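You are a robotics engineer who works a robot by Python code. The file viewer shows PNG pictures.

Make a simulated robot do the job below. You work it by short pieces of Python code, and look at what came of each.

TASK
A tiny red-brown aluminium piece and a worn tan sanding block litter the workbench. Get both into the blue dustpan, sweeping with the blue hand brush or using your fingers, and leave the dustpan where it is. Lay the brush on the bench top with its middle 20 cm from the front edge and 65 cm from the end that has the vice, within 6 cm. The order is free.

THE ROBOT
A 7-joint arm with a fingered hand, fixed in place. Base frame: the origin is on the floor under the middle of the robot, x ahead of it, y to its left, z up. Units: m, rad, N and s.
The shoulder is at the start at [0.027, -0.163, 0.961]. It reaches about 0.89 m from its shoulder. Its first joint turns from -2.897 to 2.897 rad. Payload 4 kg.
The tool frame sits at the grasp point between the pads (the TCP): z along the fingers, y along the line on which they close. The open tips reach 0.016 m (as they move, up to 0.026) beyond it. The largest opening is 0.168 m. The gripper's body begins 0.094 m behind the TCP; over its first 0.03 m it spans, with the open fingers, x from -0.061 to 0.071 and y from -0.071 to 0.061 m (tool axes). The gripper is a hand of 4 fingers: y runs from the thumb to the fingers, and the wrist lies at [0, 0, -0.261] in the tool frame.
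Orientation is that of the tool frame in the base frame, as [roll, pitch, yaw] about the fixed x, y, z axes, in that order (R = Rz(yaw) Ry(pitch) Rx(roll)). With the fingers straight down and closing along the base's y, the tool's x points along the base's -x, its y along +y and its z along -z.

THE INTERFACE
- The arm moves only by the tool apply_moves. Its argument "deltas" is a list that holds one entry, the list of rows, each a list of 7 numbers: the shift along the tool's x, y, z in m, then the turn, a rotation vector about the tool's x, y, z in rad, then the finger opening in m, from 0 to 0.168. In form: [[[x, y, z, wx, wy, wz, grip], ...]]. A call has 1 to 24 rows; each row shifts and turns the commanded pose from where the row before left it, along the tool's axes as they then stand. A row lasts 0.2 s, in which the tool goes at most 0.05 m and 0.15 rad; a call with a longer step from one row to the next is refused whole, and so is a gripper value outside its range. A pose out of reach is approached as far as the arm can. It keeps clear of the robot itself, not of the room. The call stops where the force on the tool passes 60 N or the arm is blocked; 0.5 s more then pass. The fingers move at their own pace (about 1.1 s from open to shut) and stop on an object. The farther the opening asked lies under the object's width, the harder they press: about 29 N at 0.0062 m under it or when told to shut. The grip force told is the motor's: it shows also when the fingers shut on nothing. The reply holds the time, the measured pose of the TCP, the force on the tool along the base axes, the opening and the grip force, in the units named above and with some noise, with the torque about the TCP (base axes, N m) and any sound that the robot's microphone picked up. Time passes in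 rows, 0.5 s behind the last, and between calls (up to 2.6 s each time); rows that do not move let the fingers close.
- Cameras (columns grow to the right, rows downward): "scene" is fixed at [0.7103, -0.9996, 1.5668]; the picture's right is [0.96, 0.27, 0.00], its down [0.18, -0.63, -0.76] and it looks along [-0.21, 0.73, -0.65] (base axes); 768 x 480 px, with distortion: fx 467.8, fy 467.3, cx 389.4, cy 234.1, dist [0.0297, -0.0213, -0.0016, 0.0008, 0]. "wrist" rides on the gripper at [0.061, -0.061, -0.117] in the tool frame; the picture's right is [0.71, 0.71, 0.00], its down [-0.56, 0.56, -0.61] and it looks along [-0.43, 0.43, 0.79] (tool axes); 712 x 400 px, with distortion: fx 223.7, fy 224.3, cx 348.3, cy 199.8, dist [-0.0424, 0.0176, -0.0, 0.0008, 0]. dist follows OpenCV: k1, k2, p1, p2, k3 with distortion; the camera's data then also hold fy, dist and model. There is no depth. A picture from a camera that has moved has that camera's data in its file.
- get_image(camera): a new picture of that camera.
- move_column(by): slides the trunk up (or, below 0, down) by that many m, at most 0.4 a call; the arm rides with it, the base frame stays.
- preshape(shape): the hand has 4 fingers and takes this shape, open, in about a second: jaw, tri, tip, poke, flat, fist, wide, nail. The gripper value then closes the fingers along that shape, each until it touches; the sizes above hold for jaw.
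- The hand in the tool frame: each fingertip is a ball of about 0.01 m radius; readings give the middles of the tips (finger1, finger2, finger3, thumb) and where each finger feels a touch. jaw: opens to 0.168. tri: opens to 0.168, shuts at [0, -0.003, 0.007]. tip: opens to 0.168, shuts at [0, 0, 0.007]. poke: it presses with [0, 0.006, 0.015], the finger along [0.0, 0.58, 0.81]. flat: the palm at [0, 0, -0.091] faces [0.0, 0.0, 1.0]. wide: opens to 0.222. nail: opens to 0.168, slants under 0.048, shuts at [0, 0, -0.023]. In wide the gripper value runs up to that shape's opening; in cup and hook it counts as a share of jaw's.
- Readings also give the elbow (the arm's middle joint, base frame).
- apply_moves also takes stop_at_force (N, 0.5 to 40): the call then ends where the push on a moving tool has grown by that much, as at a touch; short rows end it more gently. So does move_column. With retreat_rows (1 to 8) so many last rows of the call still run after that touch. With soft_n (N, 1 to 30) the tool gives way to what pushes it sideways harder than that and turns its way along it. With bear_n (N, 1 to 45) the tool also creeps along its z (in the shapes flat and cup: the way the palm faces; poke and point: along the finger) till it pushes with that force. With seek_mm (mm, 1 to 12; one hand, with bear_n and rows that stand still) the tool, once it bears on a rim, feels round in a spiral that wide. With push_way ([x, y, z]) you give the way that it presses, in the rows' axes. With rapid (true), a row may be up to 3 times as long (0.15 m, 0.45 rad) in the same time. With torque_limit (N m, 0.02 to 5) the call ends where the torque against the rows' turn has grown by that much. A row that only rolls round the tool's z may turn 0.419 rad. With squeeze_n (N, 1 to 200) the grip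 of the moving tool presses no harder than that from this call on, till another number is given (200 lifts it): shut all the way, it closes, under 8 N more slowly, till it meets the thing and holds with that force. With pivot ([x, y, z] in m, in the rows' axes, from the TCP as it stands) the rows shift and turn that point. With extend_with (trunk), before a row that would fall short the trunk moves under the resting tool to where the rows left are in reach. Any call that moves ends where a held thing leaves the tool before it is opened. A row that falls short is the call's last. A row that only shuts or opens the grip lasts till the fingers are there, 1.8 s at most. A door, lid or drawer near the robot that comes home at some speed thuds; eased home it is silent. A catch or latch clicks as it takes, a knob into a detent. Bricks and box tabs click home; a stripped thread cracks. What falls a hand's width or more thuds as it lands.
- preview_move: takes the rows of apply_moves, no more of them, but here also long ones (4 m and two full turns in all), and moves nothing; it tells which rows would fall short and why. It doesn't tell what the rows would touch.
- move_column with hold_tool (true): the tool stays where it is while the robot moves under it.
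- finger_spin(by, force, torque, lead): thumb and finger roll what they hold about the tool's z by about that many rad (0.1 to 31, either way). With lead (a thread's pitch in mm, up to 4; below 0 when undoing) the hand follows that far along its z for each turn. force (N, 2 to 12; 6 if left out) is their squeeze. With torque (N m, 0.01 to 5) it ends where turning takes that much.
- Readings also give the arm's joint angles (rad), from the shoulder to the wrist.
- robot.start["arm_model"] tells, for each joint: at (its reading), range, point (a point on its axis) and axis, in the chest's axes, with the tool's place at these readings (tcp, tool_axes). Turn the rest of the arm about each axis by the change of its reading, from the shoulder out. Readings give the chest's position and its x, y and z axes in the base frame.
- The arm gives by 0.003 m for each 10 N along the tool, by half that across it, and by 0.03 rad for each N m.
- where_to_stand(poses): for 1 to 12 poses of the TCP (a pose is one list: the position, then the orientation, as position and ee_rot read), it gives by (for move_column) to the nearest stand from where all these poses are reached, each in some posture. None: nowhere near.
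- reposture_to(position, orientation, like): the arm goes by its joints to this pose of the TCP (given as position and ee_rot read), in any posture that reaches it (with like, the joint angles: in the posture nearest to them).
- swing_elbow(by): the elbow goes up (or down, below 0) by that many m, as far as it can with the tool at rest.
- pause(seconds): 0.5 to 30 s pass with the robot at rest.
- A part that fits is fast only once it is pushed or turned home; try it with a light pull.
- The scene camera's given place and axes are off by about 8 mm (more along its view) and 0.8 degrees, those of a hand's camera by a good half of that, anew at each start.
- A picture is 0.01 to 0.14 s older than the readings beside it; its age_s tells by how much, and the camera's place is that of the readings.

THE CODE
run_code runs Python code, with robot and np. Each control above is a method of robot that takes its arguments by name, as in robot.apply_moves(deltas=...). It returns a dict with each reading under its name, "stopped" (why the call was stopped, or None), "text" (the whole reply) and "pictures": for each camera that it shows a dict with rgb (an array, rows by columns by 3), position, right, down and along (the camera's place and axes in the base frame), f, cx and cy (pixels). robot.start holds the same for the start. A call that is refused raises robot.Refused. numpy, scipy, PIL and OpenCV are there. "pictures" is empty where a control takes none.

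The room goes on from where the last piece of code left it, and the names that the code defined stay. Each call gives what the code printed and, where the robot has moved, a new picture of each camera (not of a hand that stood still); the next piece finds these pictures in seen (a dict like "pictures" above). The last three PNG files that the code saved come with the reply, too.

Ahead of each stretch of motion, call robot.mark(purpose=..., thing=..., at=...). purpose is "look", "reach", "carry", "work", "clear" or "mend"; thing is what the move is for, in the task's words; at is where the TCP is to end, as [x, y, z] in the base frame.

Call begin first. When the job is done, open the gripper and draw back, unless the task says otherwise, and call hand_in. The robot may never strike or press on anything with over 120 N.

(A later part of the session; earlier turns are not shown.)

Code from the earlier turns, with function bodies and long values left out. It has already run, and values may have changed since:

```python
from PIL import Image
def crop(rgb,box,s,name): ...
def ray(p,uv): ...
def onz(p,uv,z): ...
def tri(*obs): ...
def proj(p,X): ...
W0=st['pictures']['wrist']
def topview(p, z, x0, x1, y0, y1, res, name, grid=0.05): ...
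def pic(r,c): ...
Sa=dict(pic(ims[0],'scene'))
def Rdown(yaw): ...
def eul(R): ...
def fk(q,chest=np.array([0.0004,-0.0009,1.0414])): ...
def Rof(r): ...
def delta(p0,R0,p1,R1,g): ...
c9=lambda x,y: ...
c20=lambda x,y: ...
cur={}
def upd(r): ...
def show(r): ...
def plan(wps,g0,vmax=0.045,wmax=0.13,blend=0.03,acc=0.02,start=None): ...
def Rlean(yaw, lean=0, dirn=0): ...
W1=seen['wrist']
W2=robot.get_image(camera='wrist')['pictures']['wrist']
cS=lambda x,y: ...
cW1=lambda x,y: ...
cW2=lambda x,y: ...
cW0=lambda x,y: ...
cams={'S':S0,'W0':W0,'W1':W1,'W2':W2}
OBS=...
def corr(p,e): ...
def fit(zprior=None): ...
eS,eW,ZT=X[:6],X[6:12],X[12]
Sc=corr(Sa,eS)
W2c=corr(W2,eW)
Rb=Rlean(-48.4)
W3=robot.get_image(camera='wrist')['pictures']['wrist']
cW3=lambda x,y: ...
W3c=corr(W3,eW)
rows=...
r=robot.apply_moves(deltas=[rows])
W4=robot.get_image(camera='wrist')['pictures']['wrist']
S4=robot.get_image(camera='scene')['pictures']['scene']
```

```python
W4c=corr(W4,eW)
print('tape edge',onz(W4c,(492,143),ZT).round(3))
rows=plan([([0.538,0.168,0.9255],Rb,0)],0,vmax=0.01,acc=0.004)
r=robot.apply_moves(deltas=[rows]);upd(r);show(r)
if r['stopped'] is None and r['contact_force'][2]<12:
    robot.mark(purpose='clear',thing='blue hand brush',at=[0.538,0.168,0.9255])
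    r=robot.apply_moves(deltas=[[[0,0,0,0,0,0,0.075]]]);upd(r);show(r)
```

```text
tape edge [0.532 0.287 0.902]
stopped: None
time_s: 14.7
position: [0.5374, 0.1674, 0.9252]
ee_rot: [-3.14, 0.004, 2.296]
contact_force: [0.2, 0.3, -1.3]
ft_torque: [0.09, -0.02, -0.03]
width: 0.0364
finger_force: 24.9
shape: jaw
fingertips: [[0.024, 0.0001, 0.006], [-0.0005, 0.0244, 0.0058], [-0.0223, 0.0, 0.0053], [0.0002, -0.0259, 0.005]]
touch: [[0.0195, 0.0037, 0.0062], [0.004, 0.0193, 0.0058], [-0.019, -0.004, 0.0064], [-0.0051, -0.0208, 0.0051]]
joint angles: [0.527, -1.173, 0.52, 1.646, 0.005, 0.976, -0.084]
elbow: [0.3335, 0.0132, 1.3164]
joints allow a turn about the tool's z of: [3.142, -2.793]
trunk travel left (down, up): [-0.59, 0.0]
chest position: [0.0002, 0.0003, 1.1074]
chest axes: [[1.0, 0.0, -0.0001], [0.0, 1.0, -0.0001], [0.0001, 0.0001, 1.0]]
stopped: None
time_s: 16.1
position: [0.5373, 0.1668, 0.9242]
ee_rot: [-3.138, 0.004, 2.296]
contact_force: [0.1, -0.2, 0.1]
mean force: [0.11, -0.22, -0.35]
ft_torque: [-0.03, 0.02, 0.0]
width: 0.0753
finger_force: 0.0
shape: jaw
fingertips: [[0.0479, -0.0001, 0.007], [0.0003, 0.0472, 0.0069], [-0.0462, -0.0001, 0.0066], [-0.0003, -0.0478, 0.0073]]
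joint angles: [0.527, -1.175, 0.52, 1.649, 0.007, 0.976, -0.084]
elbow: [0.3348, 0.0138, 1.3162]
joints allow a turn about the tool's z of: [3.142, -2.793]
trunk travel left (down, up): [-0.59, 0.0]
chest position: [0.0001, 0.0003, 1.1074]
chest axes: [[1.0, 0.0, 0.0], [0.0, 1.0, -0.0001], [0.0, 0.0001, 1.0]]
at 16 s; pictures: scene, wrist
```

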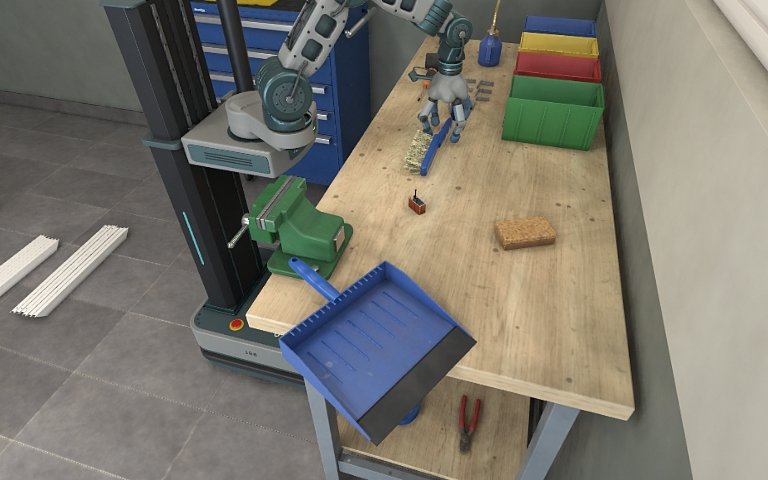

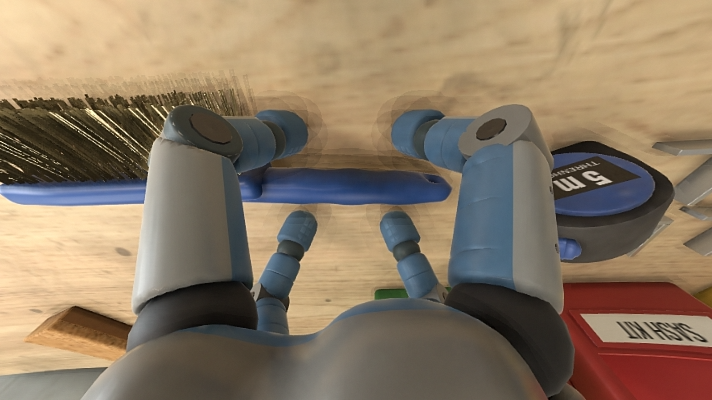

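```python
OBS['k7']['W3']=(40,28);OBS['k13']['W3']=cW3(893,517);cams['W3']=W3
X,KP=fit();eS,eW,ZT=X[:6],X[6:12],X[12]
Sc=corr(Sa,eS);W2c=corr(W2,eW);W1c=corr(W1,eW);W3c=corr(W3,eW);W0c=corr(W0,eW);W4c=corr(W4,eW)
print('blk top corner',tri((Sc,c9(452,1003)),(W2c,cW2(84,376))))
print('blk bottom',onz(Sc,c9(447,1080),ZT).round(4),onz(Sc,c9(892,1027),ZT).round(4),onz(W2c,cW2(190,313),ZT).round(4))
for h in (0.022,0.025,0.028):
    T=np.array([onz(Sc,c9(*u),ZT+h) for u in [(362,828),(798,770),(918,952),(452,1003)]]);print(h,T.round(3).tolist(),T.mean(0).round(4),[round(float(np.linalg.norm(T[i]-T[i-1])),3) for i in range(4)],np.degrees(np.arctan2(*(T[2]-T[3])[1::-1])))
B=np.array([onz(Sc,c20(*u),ZT) for u in [(252,572),(465,745),(588,695)]]);print('piece',B.round(3),(B[0]+B[2])/2,np.degrees(np.arctan2(*(B[1]-B[0])[1::-1])))
print('piece W1',onz(W1c,cW1(328,478),ZT).round(3),onz(W1c,cW1(403,473),ZT).round(3))
c4=lambda x,y:(220+x/4-.5,160+y/4-.5)
print('lipR',tri((Sc,c4(1027,727)),(W0c,cW0(300,642))))
print('backLtop',tri((Sc,c4(238,718)),(W1c,(0.5,81))))
for n,u,z in [('lipR',(1027,727),.001),('lipL',(628,1142),.001),('rubberR',(945,665),.003),('rubberL',(550,1047),.003),('backR floor',(663,477),.003),('backR top',(662,403),.05),('backL top',(238,718),.05),('sideR knee',(752,462),.05),('handle end',(293,398),.065)]:
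    print(n,onz(Sc,c4(*u),ZT+z).round(3))
for lean,dirn in [(5,-15),(6,-15),(7,-15),(8,-15),(7,-28),(8,-28),(9,-28)]:
    R=Rlean(-65,lean,dirn)
    w=plan([([0.537,0.167,1.0],Rb,0.08),([0.73,-0.19,1.0],R,0.14),([0.772,-0.203,0.965],R,0.14),([0.778,-0.205,0.925],R,0.14)],0.075)
    print(lean,dirn,len(w),robot.preview_move(deltas=[w])['text'][:300].split('\nfingertips')[0])
```

```text
rms 0.43 scene [ 0.0015 -0.0011  0.0062 -0.015   0.0003  0.0009] wrist [-0.      0.0018  0.0016  0.0013  0.0034 -0.0024] z 0.9008 +- 0.0035
blk top corner (array([ 0.7436, -0.2587,  0.9279]), [0.0016, 0.0016])
blk bottom [ 0.7449 -0.2551  0.9008] [ 0.8416 -0.2091  0.9008] [ 0.7185 -0.2065  0.9008]
0.022 [[0.716, -0.197, 0.923], [0.814, -0.147, 0.923], [0.842, -0.207, 0.923], [0.742, -0.254, 0.923]] [ 0.7786 -0.2014  0.9228] [0.062, 0.11, 0.067, 0.11] 24.82979471385493
0.025 [[0.716, -0.201, 0.926], [0.813, -0.151, 0.926], [0.842, -0.211, 0.926], [0.742, -0.257, 0.926]] [ 0.7782 -0.2051  0.9258] [0.062, 0.109, 0.066, 0.11] 24.82979471385491
0.028 [[0.716, -0.205, 0.929], [0.813, -0.155, 0.929], [0.841, -0.215, 0.929], [0.742, -0.261, 0.929]] [ 0.7779 -0.2088  0.9288] [0.062, 0.109, 0.066, 0.109] 24.829794713854856
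piece [[ 0.519 -0.168  0.901]
 [ 0.55  -0.192  0.901]
 [ 0.561 -0.18   0.901]] [ 0.54032487 -0.17417886  0.90077381] -37.99581064514542
piece W1 [ 0.551 -0.193  0.901] [ 0.519 -0.167  0.901]
lipR (array([ 0.7215, -0.4954,  0.8983]), [0.0001, 0.0001])
backLtop (array([ 0.4541, -0.6276,  0.9953]), [0.0192, 0.0192])
lipR [ 0.721 -0.498  0.902]
lipL [ 0.611 -0.712  0.902]
rubberR [ 0.683 -0.477  0.904]
rubberL [ 0.573 -0.688  0.904]
backR floor [ 0.533 -0.404  0.904]
backR top [ 0.532 -0.401  0.951]
backL top [ 0.421 -0.616  0.951]
sideR knee [ 0.582 -0.426  0.951]
handle end [ 0.375 -0.458  0.966]
5 -15 15 would fall short: row 14 (row 14: the arm can't take that pose from this posture; short by 0.032 m and 0.0 rad; no clear posture reaches the last pose from here; it does with the tool turned by [0.105, -0.244, 0.017] rad about the base axes; with extend_with the robot looks for a place from which th
6 -15 15 would fall short: row 14 (row 14: the arm can't take that pose from this posture; short by 0.013 m and 0.0 rad; no clear posture reaches the last pose from here; it does with the tool turned by [0.105, -0.244, 0.017] rad about the base axes; with extend_with the robot looks for a place from which th
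7 -15 15 every row is in reach
8 -15 15 every row is in reach
7 -28 15 would fall short: row 14 (row 14: the arm can't take that pose from this posture; short by 0.011 m and 0.0 rad; no clear posture reaches the last pose from here; it does with the tool turned by [0.105, -0.244, 0.017] rad about the base axes; with extend_with the robot looks for a place from which th
8 -28 15 every row is in reach
9 -28 15 every row is in reach
at 16 s; pictures: scene, wrist
```

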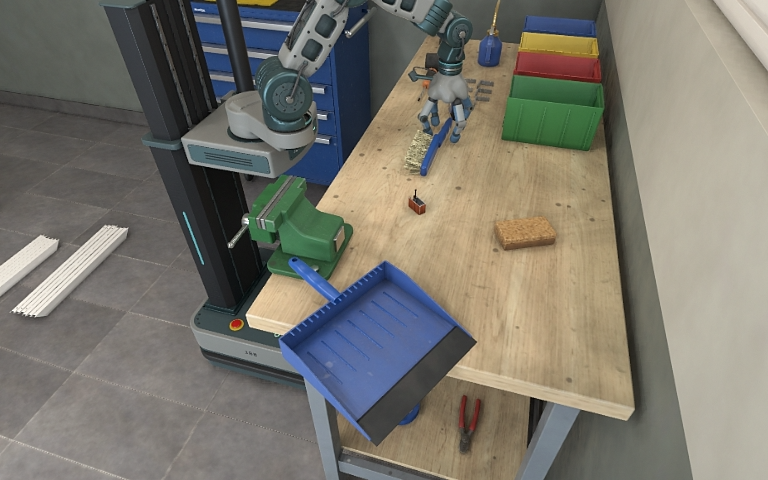

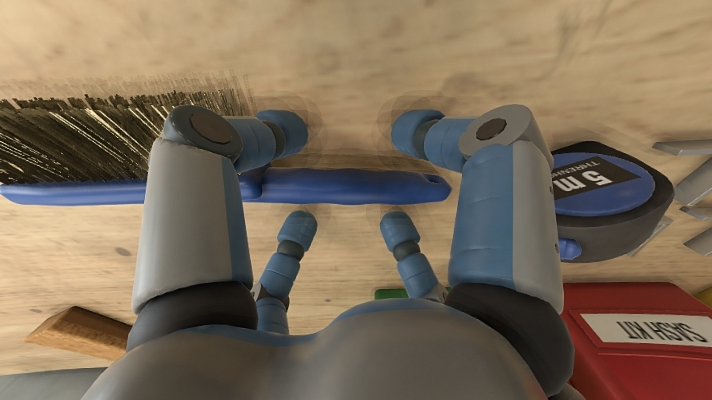

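```python
robot.mark(purpose='reach',thing='tan sanding block',at=[0.778,-0.204,0.925])
Rh=Rlean(-65,11,-20)
rows=plan([([0.537,0.167,0.995],Rb,0.078),([0.62,0.03,1.02],Rlean(-55,4,-10),0.11),([0.755,-0.197,0.99],Rh,0.15)],0.075,blend=0.04,acc=0.015)
pv=robot.preview_move(deltas=[rows]);print(len(rows),pv['text'])
if 'every row is in reach' in pv['text']:
    r=robot.apply_moves(deltas=[rows]);upd(r);show(r)
    W5=robot.get_image(camera='wrist')['pictures']['wrist'];S5=robot.get_image(camera='scene')['pictures']['scene']
    crop(W5['rgb'],(150,50,550,350),3,'a.png')
    topview(corr(S5,eS),ZT+0.02,0.3,0.8,-0.25,0.35,0.0007,'b.png')
```

```text
14 every row is in reach
fingertips at the last pose, as now bent (base frame): [[0.736, -0.155, 0.977], [0.799, -0.178, 0.99], [0.775, -0.241, 0.99], [0.713, -0.218, 0.977]]
stopped: None
time_s: 19.4
position: [0.7549, -0.1981, 0.9892]
ee_rot: [3.004, 0.131, 1.994]
contact_force: [-0.3, 0.0, -0.4]
ft_torque: [0.02, -0.01, 0.02]
width: 0.1509
finger_force: 0.0
shape: jaw
fingertips: [[0.0842, 0.0002, 0.007], [0.0002, 0.0848, 0.0069], [-0.0844, 0.0006, 0.0061], [-0.0004, -0.0842, 0.0072]]
joint angles: [0.538, -0.363, 0.892, 0.789, 0.103, 1.274, -0.71]
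elbow: [0.4285, -0.1198, 1.2446]
joints allow a turn about the tool's z of: [4.538, -2.269]
trunk travel left (down, up): [-0.59, 0.0]
chest position: [-0.0006, 0.0007, 1.1056]
chest axes: [[1.0, 0.0, 0.0001], [0.0, 1.0, -0.0001], [-0.0001, 0.0001, 1.0]]
at 19 s; pictures: scene, wrist, a.png, b.png
```

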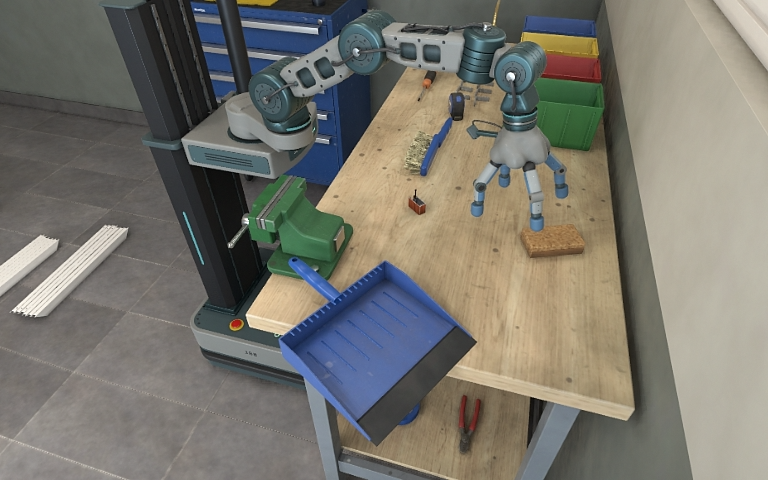

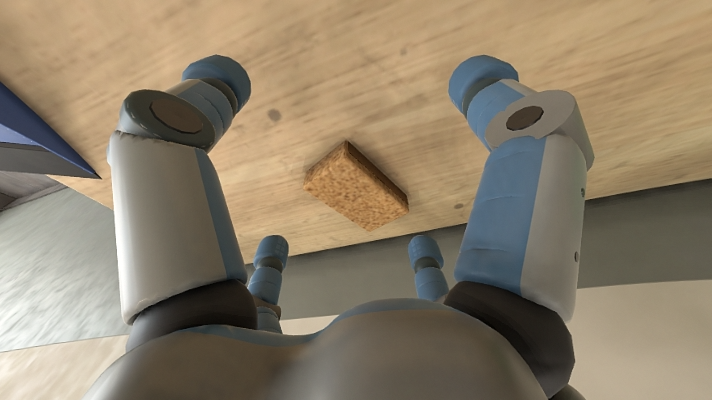

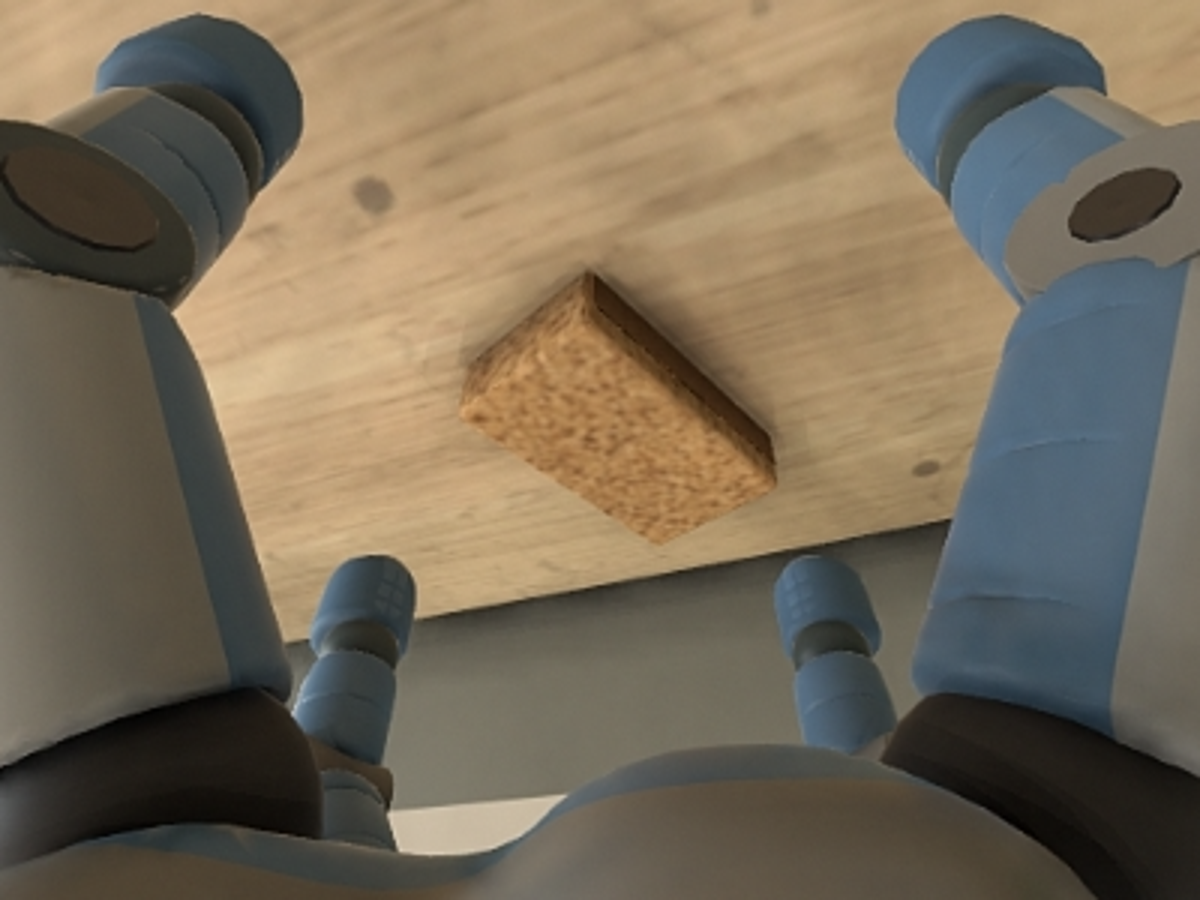

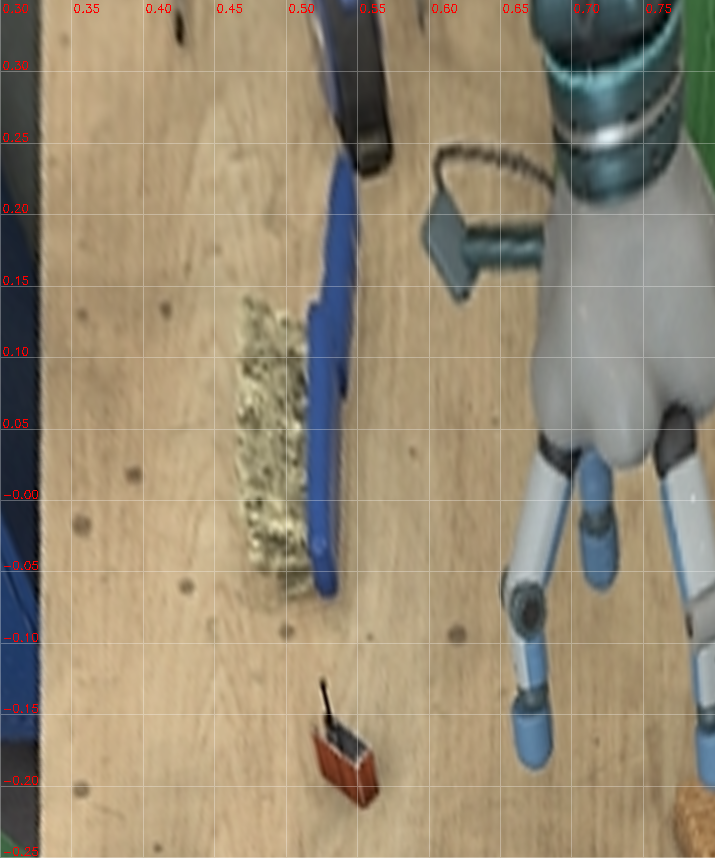

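```python
S5b=robot.get_image(camera='scene')['pictures']['scene'];W5b=robot.get_image(camera='wrist')['pictures']['wrist']
d=np.abs(S5b['rgb'].astype(int)-Sa['rgb'].astype(int)).sum(2).clip(0,255).astype(np.uint8)
Image.fromarray(d).resize((1152,720)).save('c.png')
crop(S5b['rgb'],(500,205,600,275),10,'a.png')
crop(W5b['rgb'],(290,125,425,245),8,'b.png')
print('wrist change',np.abs(W5b['rgb'].astype(int)-W5['rgb']).mean())
```

```text
wrist change 12.03088834269663
at 19 s; pictures: c.png, a.png, b.png
```

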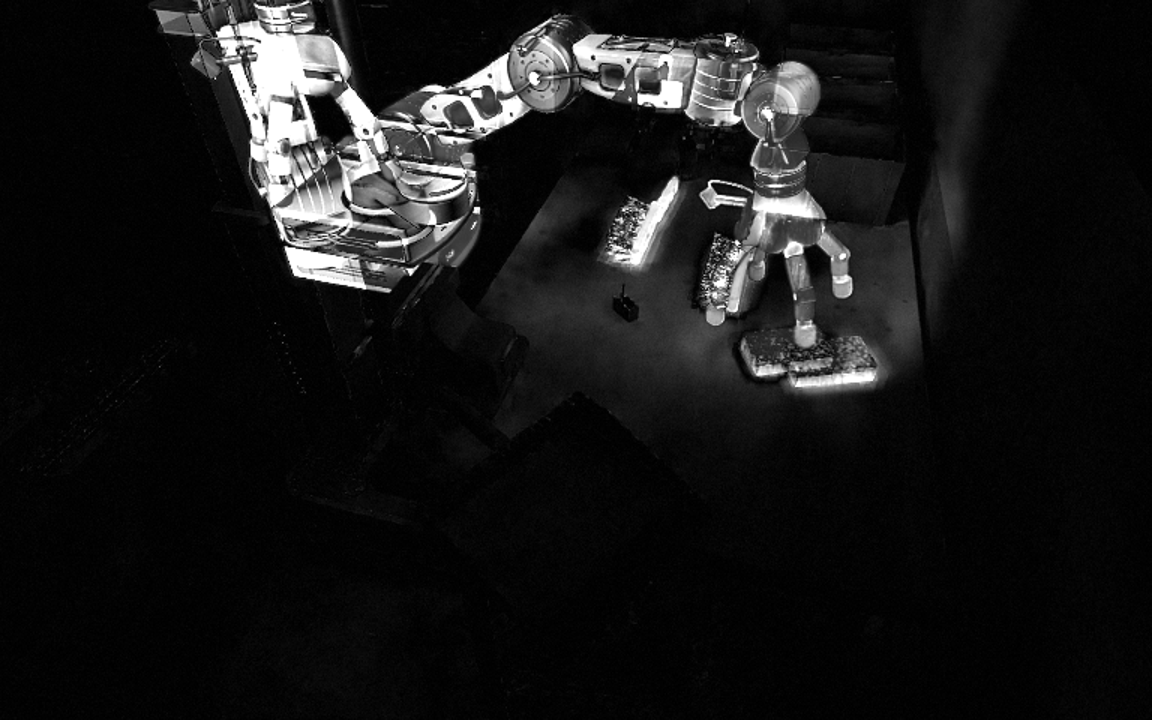

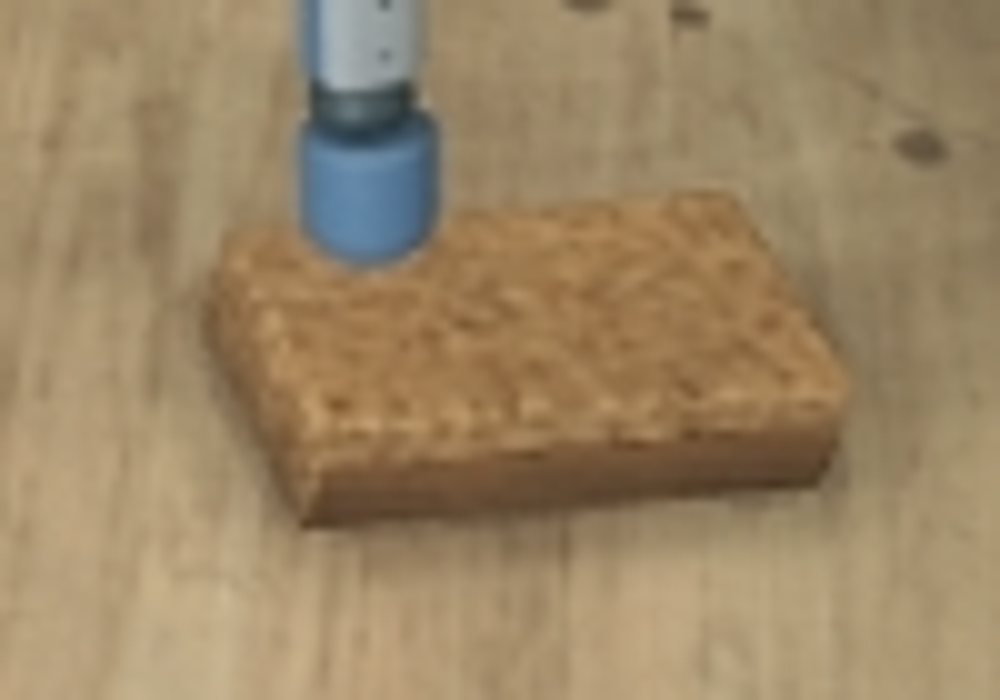

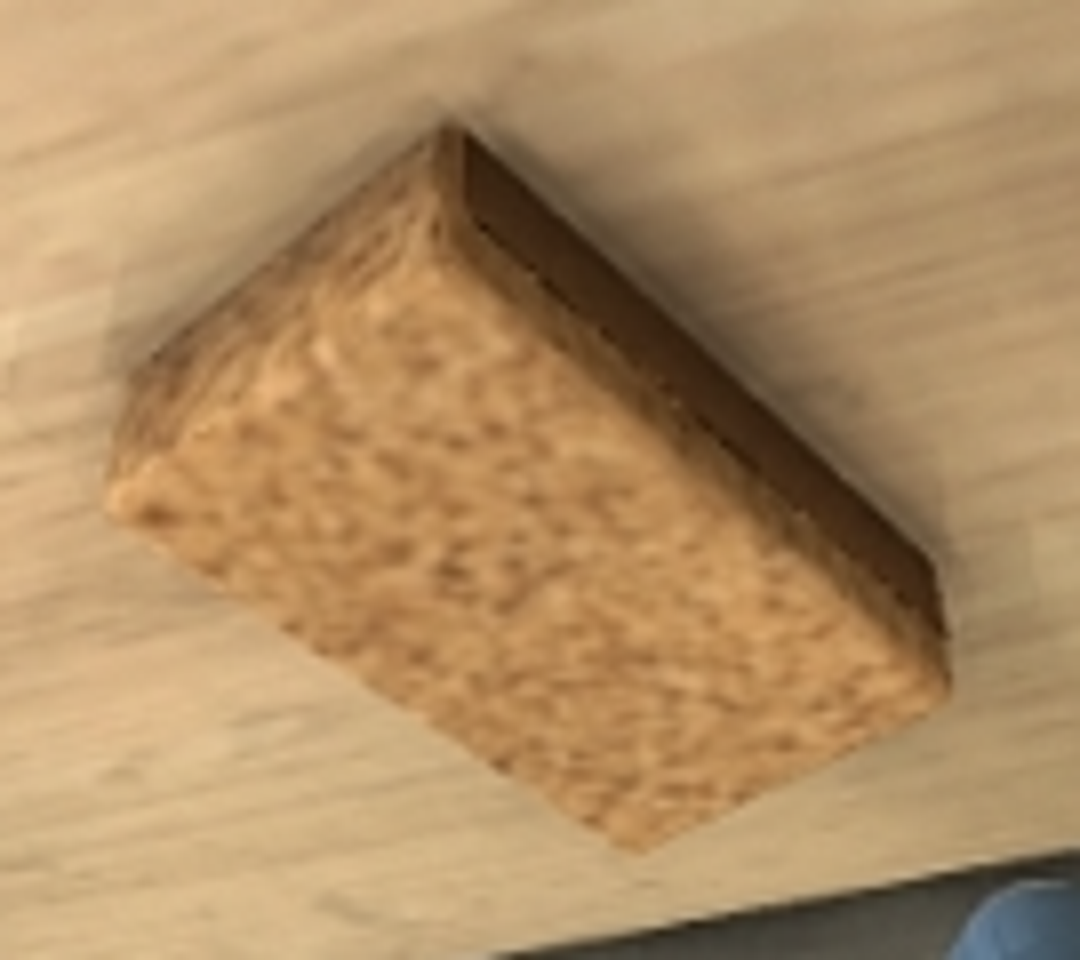

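```python
cams['W5']=W5b
OBS['k9']['W5']=cW3(373,195);OBS['k16']={'S':cS(1088,479),'W5':cW3(927,468)};OBS['k17']={'S':cS(708,458),'W5':cW3(760,6)}
X,KP=fit();eS,eW,ZT=X[:6],X[6:12],X[12]
Sc=corr(Sa,eS);W5c=corr(W5b,eW)
a10=lambda x,y:(500+x/10-.5,205+y/10-.5);b8=lambda x,y:(290+x/8-.5,125+y/8-.5)
bot=np.array([onz(W5c,b8(*u),ZT) for u in [(128,378),(448,118),(935,565)]])
print('bottom W',bot.round(4),'centre',((bot[0]+bot[2])/2).round(4),np.linalg.norm(bot[1]-bot[0]),np.linalg.norm(bot[2]-bot[1]),np.degrees(np.arctan2(*(bot[2]-bot[1])[1::-1])))
botS=np.array([onz(Sc,a10(*u),ZT) for u in [(207,320),(303,530),(825,487)]]);print('bottom S',botS.round(4),((botS[0]+botS[2])/2).round(4),np.degrees(np.arctan2(*(botS[2]-botS[1])[1::-1])))
print(tri((Sc,a10(312,435)),(W5c,b8(108,508))),tri((Sc,a10(848,385)),(W5c,b8(638,852))),tri((Sc,a10(725,192)),(W5c,b8(950,690))))
print('pan lip',tri((Sc,c4(1027,727)),(W5c,(102,178))))
```

```text
rms 0.46 scene [ 0.0012 -0.0015  0.0085 -0.016   0.0024  0.0025] wrist [-0.0003  0.0025  0.0047  0.0007  0.0027 -0.0001] z 0.8994 +- 0.0039
bottom W [[ 0.7987 -0.2658  0.8994]
 [ 0.7748 -0.2089  0.8994]
 [ 0.8771 -0.1656  0.8994]] centre [ 0.8379 -0.2157  0.8994] 0.061736179433487706 0.11101814695096067 22.915408843633553
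bottom S [[ 0.7749 -0.2048  0.8994]
 [ 0.7979 -0.2643  0.8994]
 [ 0.8987 -0.223   0.8994]] [ 0.8368 -0.2139  0.8994] 22.291935737021785
(array([ 0.7958, -0.2645,  0.9262]), [0.0015, 0.0015]) (array([ 0.8965, -0.222 ,  0.9269]), [0.0008, 0.0008]) (array([ 0.8729, -0.1676,  0.9269]), [0.0, 0.0])
pan lip (array([ 0.7228, -0.4958,  0.8989]), [0.0006, 0.0006])
at 19 s; pictures: none, as the robot has not moved
```

```python
Rp=Rlean(-62,23,-17)
mid_t=np.array([0.0125,-0.0125,0.0065]) # between the two near tips at opening 0.03
touch=np.array([0.818,-0.2227,0.9265+0.009+0.002])
pT=touch-Rp@mid_t;print(pT)
rows=plan([(pT+np.array([-0.014,0.004,0.022]),Rp,0.03),(pT,Rp,0.03)],0.15,vmax=0.018,wmax=0.06,acc=0.007,blend=0.015)
d=np.array([-0.112,-0.02,0])
drag=[[0,0,0,0,0,0,0.03]]*3+plan([(pT+d,Rp,0.03)],0.03,vmax=0.016,acc=0.005,start=(pT,Rp))
pv=robot.preview_move(deltas=[rows+drag]);print(len(rows),len(drag),pv['text'])
if 'every row is in reach' in pv['text']:
    robot.mark(purpose='reach',thing='tan sanding block',at=pT.round(3).tolist())
    r=robot.apply_moves(deltas=[rows]);upd(r);show(r)
    print((cur['p']+np.array(r['fingertips'])@cur['R'].T).round(4))
```

```text
[ 0.83113258 -0.22671503  0.9503905 ]
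7 13 every row is in reach
fingertips at the last pose, as now bent (base frame): [[0.686, -0.174, 0.922], [0.792, -0.206, 0.969], [0.757, -0.321, 0.969], [0.652, -0.288, 0.922]]
stopped: None
time_s: 21.2
position: [0.8302, -0.2247, 0.9562]
ee_rot: [2.852, 0.283, 2.024]
contact_force: [0.0, 1.8, 6.1]
ft_torque: [-0.08, 0.21, -0.03]
width: 0.0549
finger_force: 13.2
shape: jaw
fingertips: [[0.0377, 0.0007, 0.0064], [-0.0003, 0.0324, 0.0074], [-0.0314, 0.001, 0.0074], [0.0007, -0.0409, 0.0063]]
touch: [[0.039, -0.0035, 0.0154], -, -, [0.0022, -0.0418, 0.0147]]
joint angles: [0.485, -0.276, 1.11, 0.569, 0.07, 1.065, -0.77]
elbow: [0.4535, -0.1307, 1.189]
joints allow a turn about the tool's z of: [3.665, -2.094]
trunk travel left (down, up): [-0.59, 0.0]
chest position: [-0.0005, 0.0011, 1.1055]
chest axes: [[1.0, 0.0002, 0.0004], [-0.0002, 1.0, -0.0003], [-0.0004, 0.0003, 1.0]]
[[ 0.8173 -0.1925  0.94  ]
 [ 0.8599 -0.2099  0.9584]
 [ 0.847  -0.2522  0.9584]
 [ 0.7984 -0.2449  0.939 ]]
at 21 s; pictures: scene, wrist
```

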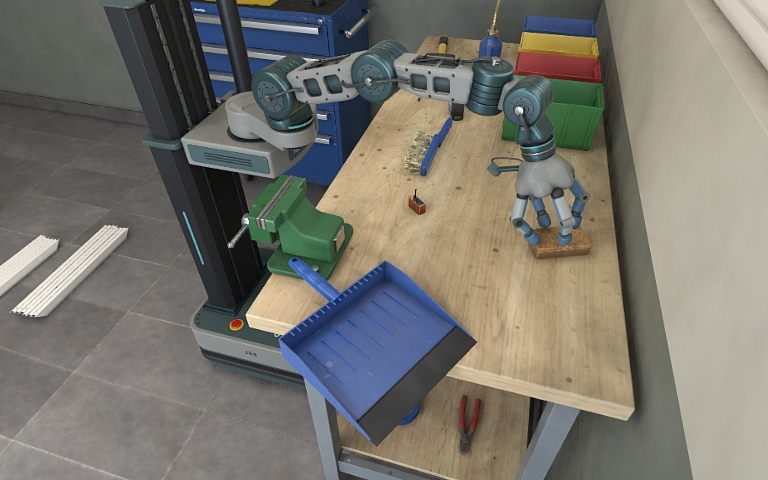

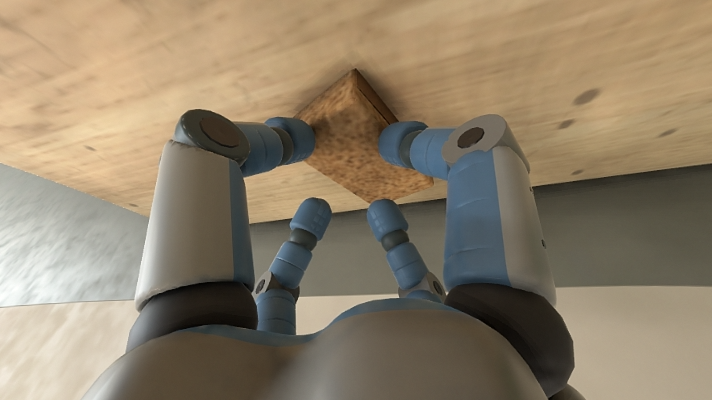

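```python
S6=robot.get_image(camera='scene')['pictures']['scene'];W6=robot.get_image(camera='wrist')['pictures']['wrist']
crop(S6['rgb'],(500,205,600,275),10,'a.png')
crop(W6['rgb'],(260,50,460,230),6,'b.png')
```

```text
at 21 s; pictures: a.png, b.png
```

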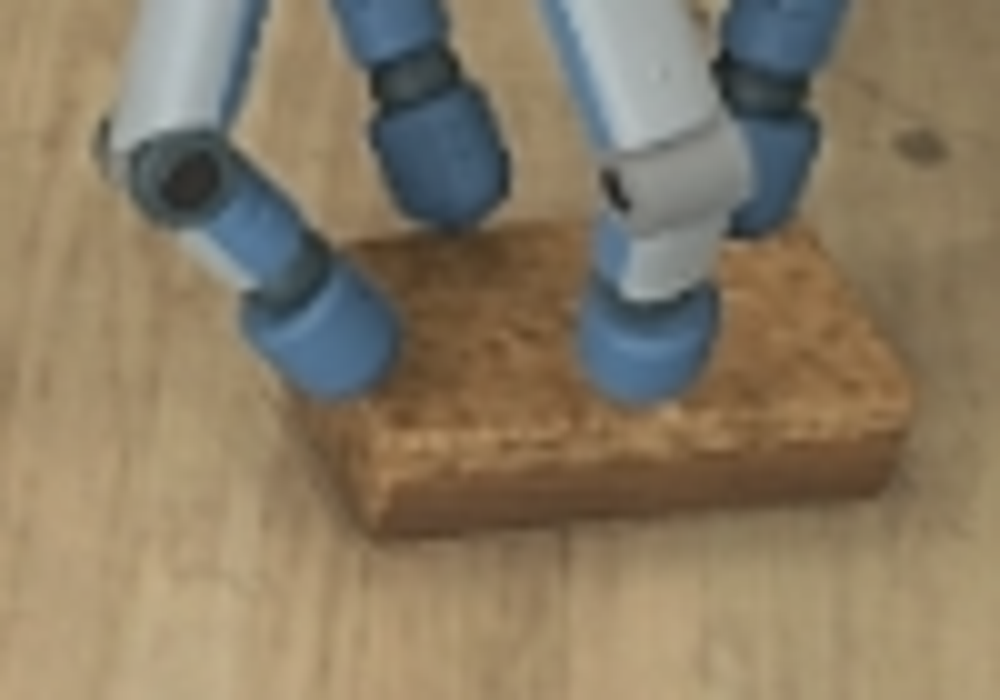

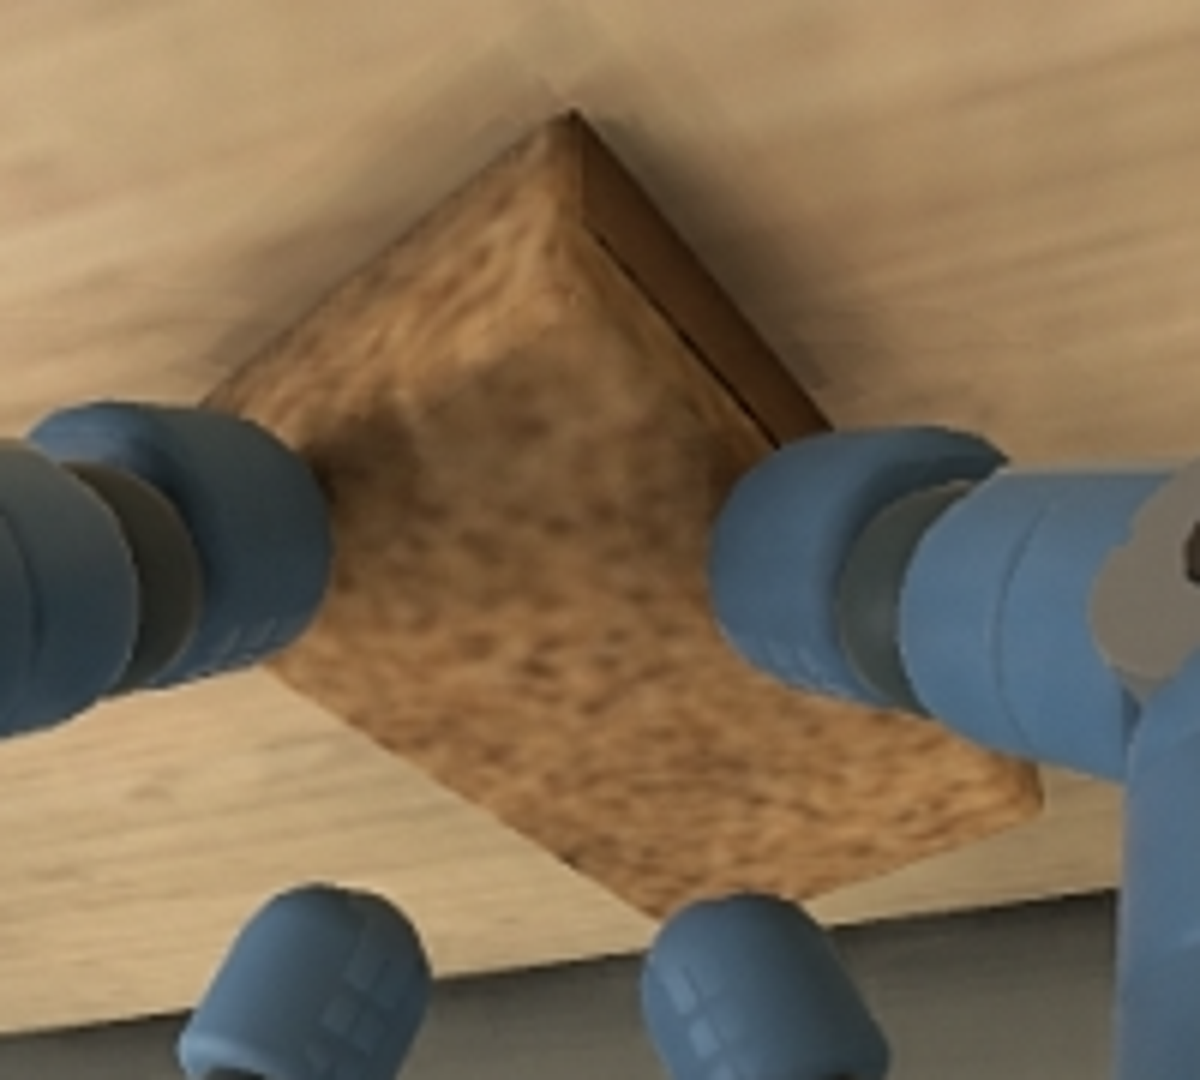

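```python
botS=np.array([onz(Sc,a10(*u),ZT) for u in [(368,541),(888,497)]]);ax=(botS[1]-botS[0]);ax/=np.linalg.norm(ax);nx=np.array([-ax[1],ax[0],0])
cB=botS.mean(0)+nx*0.0315;print(cB.round(4),np.degrees(np.arctan2(ax[1],ax[0])))
Rp=Rlean(-62,26,-17)
mid_t=np.array([0.0148,-0.0148,0.0065])*[0.95,0.95,1]
touch=cB-0.021*ax;touch[2]=0.9395+0.002
pT=touch-Rp@mid_t;print(pT)
G=0.02
up=cur['p']+np.array([0.002,0,0.013])
rows=plan([(up,cur['R'],0.05)],0.055,vmax=0.008,acc=0.008)+plan([(pT+np.array([-0.002,0,0.013]),Rp,G)],G,vmax=0.006,wmax=0.02,acc=0.004,start=(up,cur['R']))+plan([(pT,Rp,G)],G,vmax=0.006,acc=0.004,start=(pT+np.array([-0.002,0,0.013]),Rp))
d=np.array([-0.125,-0.02,0])
drag=[[0,0,0,0,0,0,G]]*3+plan([(pT+d,Rp,G)],G,vmax=0.016,acc=0.005,start=(pT,Rp))
pv=robot.preview_move(deltas=[rows+drag[3:]]);print(len(rows),len(drag),pv['text'])
if 'every row is in reach' in pv['text']:
    robot.mark(purpose='mend',thing='tan sanding block',at=pT.round(3).tolist())
    r=robot.apply_moves(deltas=[rows]);upd(r);show(r)
    print((cur['p']+np.array(r['fingertips'])@cur['R'].T).round(4))
```

```text
[ 0.8487 -0.2142  0.8994] 22.444315965106387
[ 0.84361619 -0.22661565  0.95605866]
9 14 every row is in reach
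fingertips at the last pose, as now bent (base frame): [[0.706, -0.216, 0.933], [0.748, -0.233, 0.955], [0.733, -0.275, 0.954], [0.688, -0.269, 0.933]]
stopped: None
time_s: 23.5
position: [0.8432, -0.2289, 0.952]
ee_rot: [2.813, 0.318, 2.005]
contact_force: [0.3, 1.1, 1.5]
ft_torque: [0.01, 0.0, -0.01]
width: 0.0216
finger_force: 0.0
shape: jaw
fingertips: [[0.0174, 0.0006, 0.0053], [-0.0006, 0.0189, 0.0062], [-0.018, 0.0009, 0.0064], [-0.0003, -0.0186, 0.0047]]
touch: [[0.0184, -0.0061, 0.0175], -, -, [0.0055, -0.0178, 0.0165]]
joint angles: [0.49, -0.284, 1.121, 0.581, 0.079, 0.986, -0.77]
elbow: [0.4544, -0.1283, 1.1874]
joints allow a turn about the tool's z of: [3.665, -2.094]
trunk travel left (down, up): [-0.59, 0.0]
chest position: [-0.0002, 0.0009, 1.1054]
chest axes: [[1.0, 0.0, 0.0001], [0.0, 1.0, -0.0001], [-0.0001, 0.0001, 1.0]]
[[ 0.8389 -0.2143  0.942 ]
 [ 0.8615 -0.221   0.9524]
 [ 0.8538 -0.2448  0.9522]
 [ 0.8301 -0.2389  0.9422]]
at 23 s; pictures: scene, wrist
```

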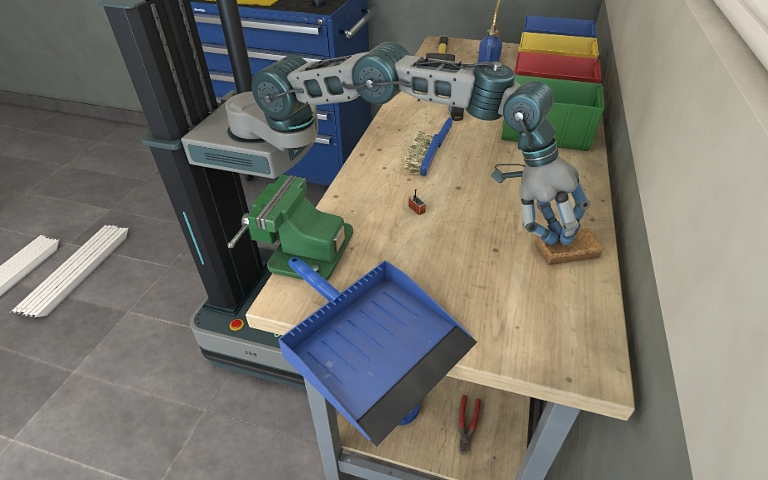

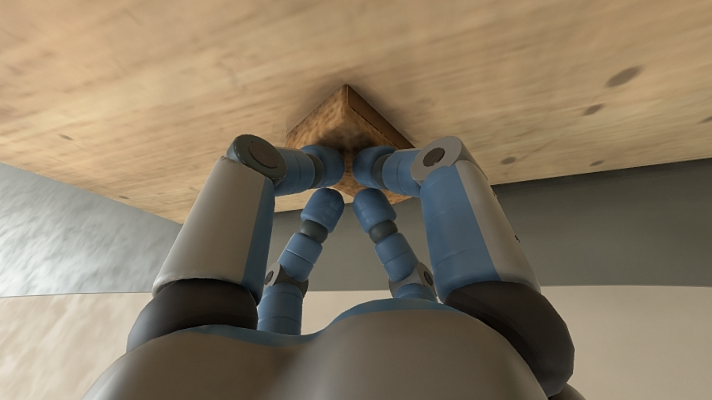

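```python
S7=robot.get_image(camera='scene')['pictures']['scene'];W7=robot.get_image(camera='wrist')['pictures']['wrist']
crop(S7['rgb'],(510,205,610,275),10,'a.png')
crop(W7['rgb'],(260,50,460,230),6,'b.png')
```

```text
at 23 s; pictures: a.png, b.png
```

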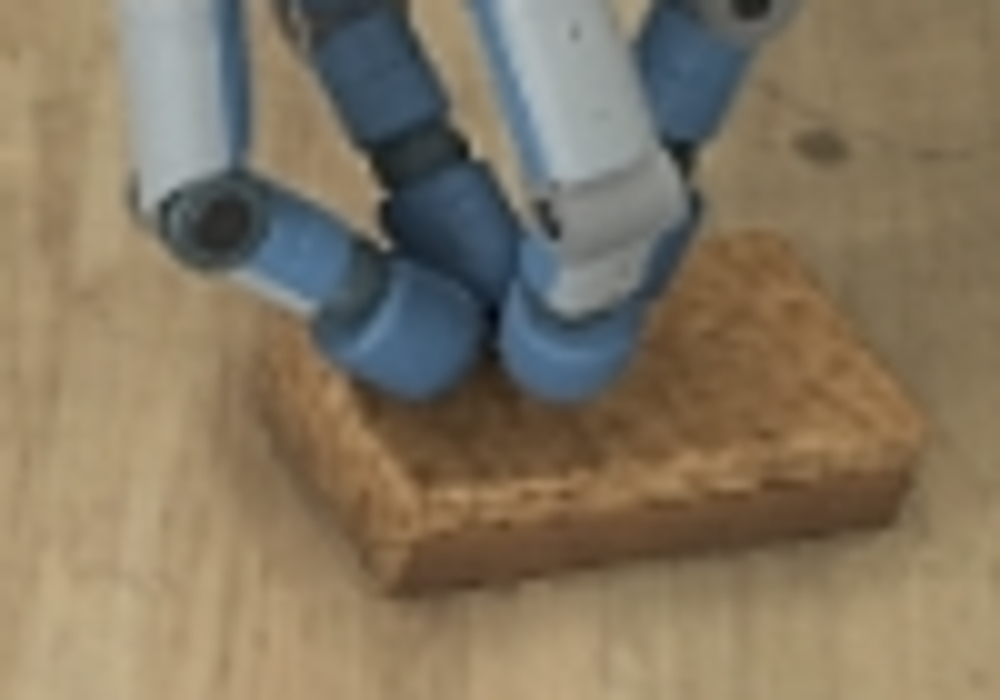

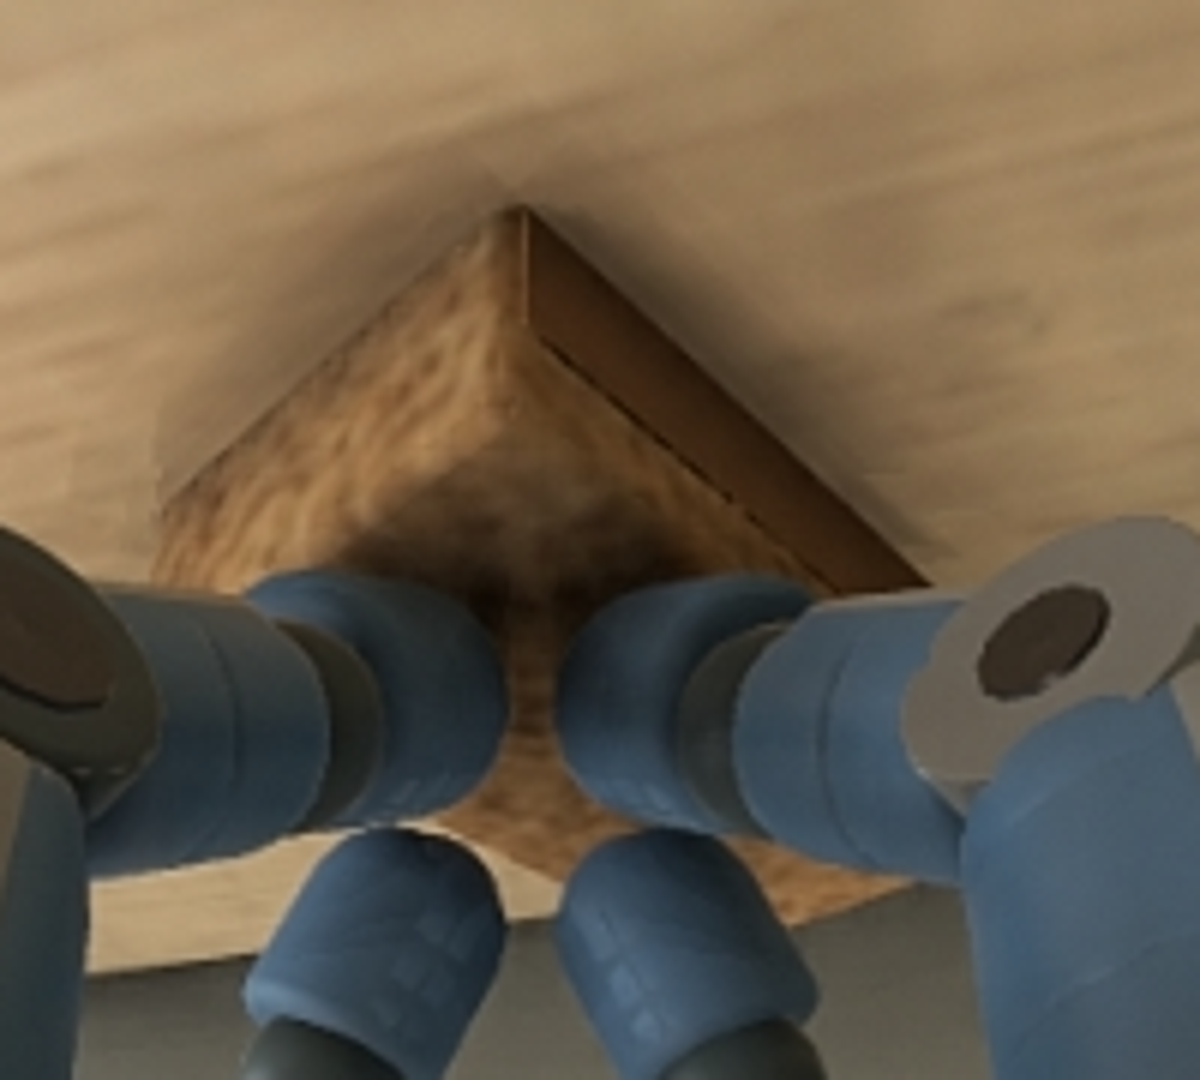

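```python
a11=lambda x,y:(510+x/10-.5,205+y/10-.5)
botS=np.array([onz(Sc,a11(*u),ZT) for u in [(388,600),(897,525)]]);ax=(botS[1]-botS[0]);ax/=np.linalg.norm(ax);nx=np.array([-ax[1],ax[0],0])
cB=botS.mean(0)+nx*0.0315;print(cB.round(4),np.degrees(np.arctan2(ax[1],ax[0])))
for t in ([0.0184,-0.0061,0.0175],[0.0055,-0.0178,0.0165]):
    q=cur['p']+cur['R']@np.array(t);print(q.round(4),(q-cB)@ax,(q-cB)@nx)
W7c=corr(W7,eW);b6=lambda x,y:(260+x/6-.5,50+y/6-.5)
print([((onz(W7c,b6(*u),ZT)-cB)@np.stack([ax,nx],1)).round(4) for u in [(520,203),(160,515),(930,585)]])
```

```text
[ 0.8685 -0.2219  0.8994] 26.942792496776296
[ 0.8382 -0.2184  0.9286] -0.025433273982961736 0.016910154298533653
[ 0.8334 -0.2351  0.93  ] -0.037295948645499455 0.004191461805867401
[array([-0.0544,  0.0295]), array([-0.0548, -0.0345]), array([0.0254, 0.0295])]
at 23 s; pictures: none, as the robot has not moved
```

```python
d=np.array([-0.15,-0.035,0])
drag=[[0,0,0,0,0,0,G]]*2+plan([(cur['p']+d,cur['R'],G)],G,vmax=0.015,acc=0.004)
print(len(drag))
robot.mark(purpose='work',thing='tan sanding block',at=(cur['p']+d).round(3).tolist())
r=robot.apply_moves(deltas=[drag],bear_n=3);upd(r);show(r)
S8=robot.get_image(camera='scene')['pictures']['scene'];W8=robot.get_image(camera='wrist')['pictures']['wrist']
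crop(S8['rgb'],(440,210,560,290),9,'a.png')
crop(W8['rgb'],(260,50,460,230),6,'b.png')
```

```text
16
stopped: None
time_s: 27.0
position: [0.6992, -0.2663, 0.9356]
ee_rot: [2.81, 0.313, 2.003]
contact_force: [0.8, -0.3, 0.3]
ft_torque: [0.0, 0.02, 0.04]
width: 0.0207
finger_force: 0.1
shape: jaw
fingertips: [[0.0201, 0.0003, 0.0067], [-0.0006, 0.0203, 0.0064], [-0.0202, 0.0001, 0.0062], [0.0003, -0.0196, 0.007]]
joint angles: [0.96, -0.749, 0.644, 1.501, 0.044, 0.546, -0.728]
elbow: [0.3373, -0.1741, 1.2939]
joints allow a turn about the tool's z of: [3.84, -2.269]
trunk travel left (down, up): [-0.59, 0.0]
chest position: [-0.0002, 0.0007, 1.1053]
chest axes: [[1.0, 0.0001, 0.0001], [-0.0001, 1.0, 0.0001], [-0.0001, -0.0001, 1.0]]
at 27 s; pictures: scene, wrist, a.png, b.png
```

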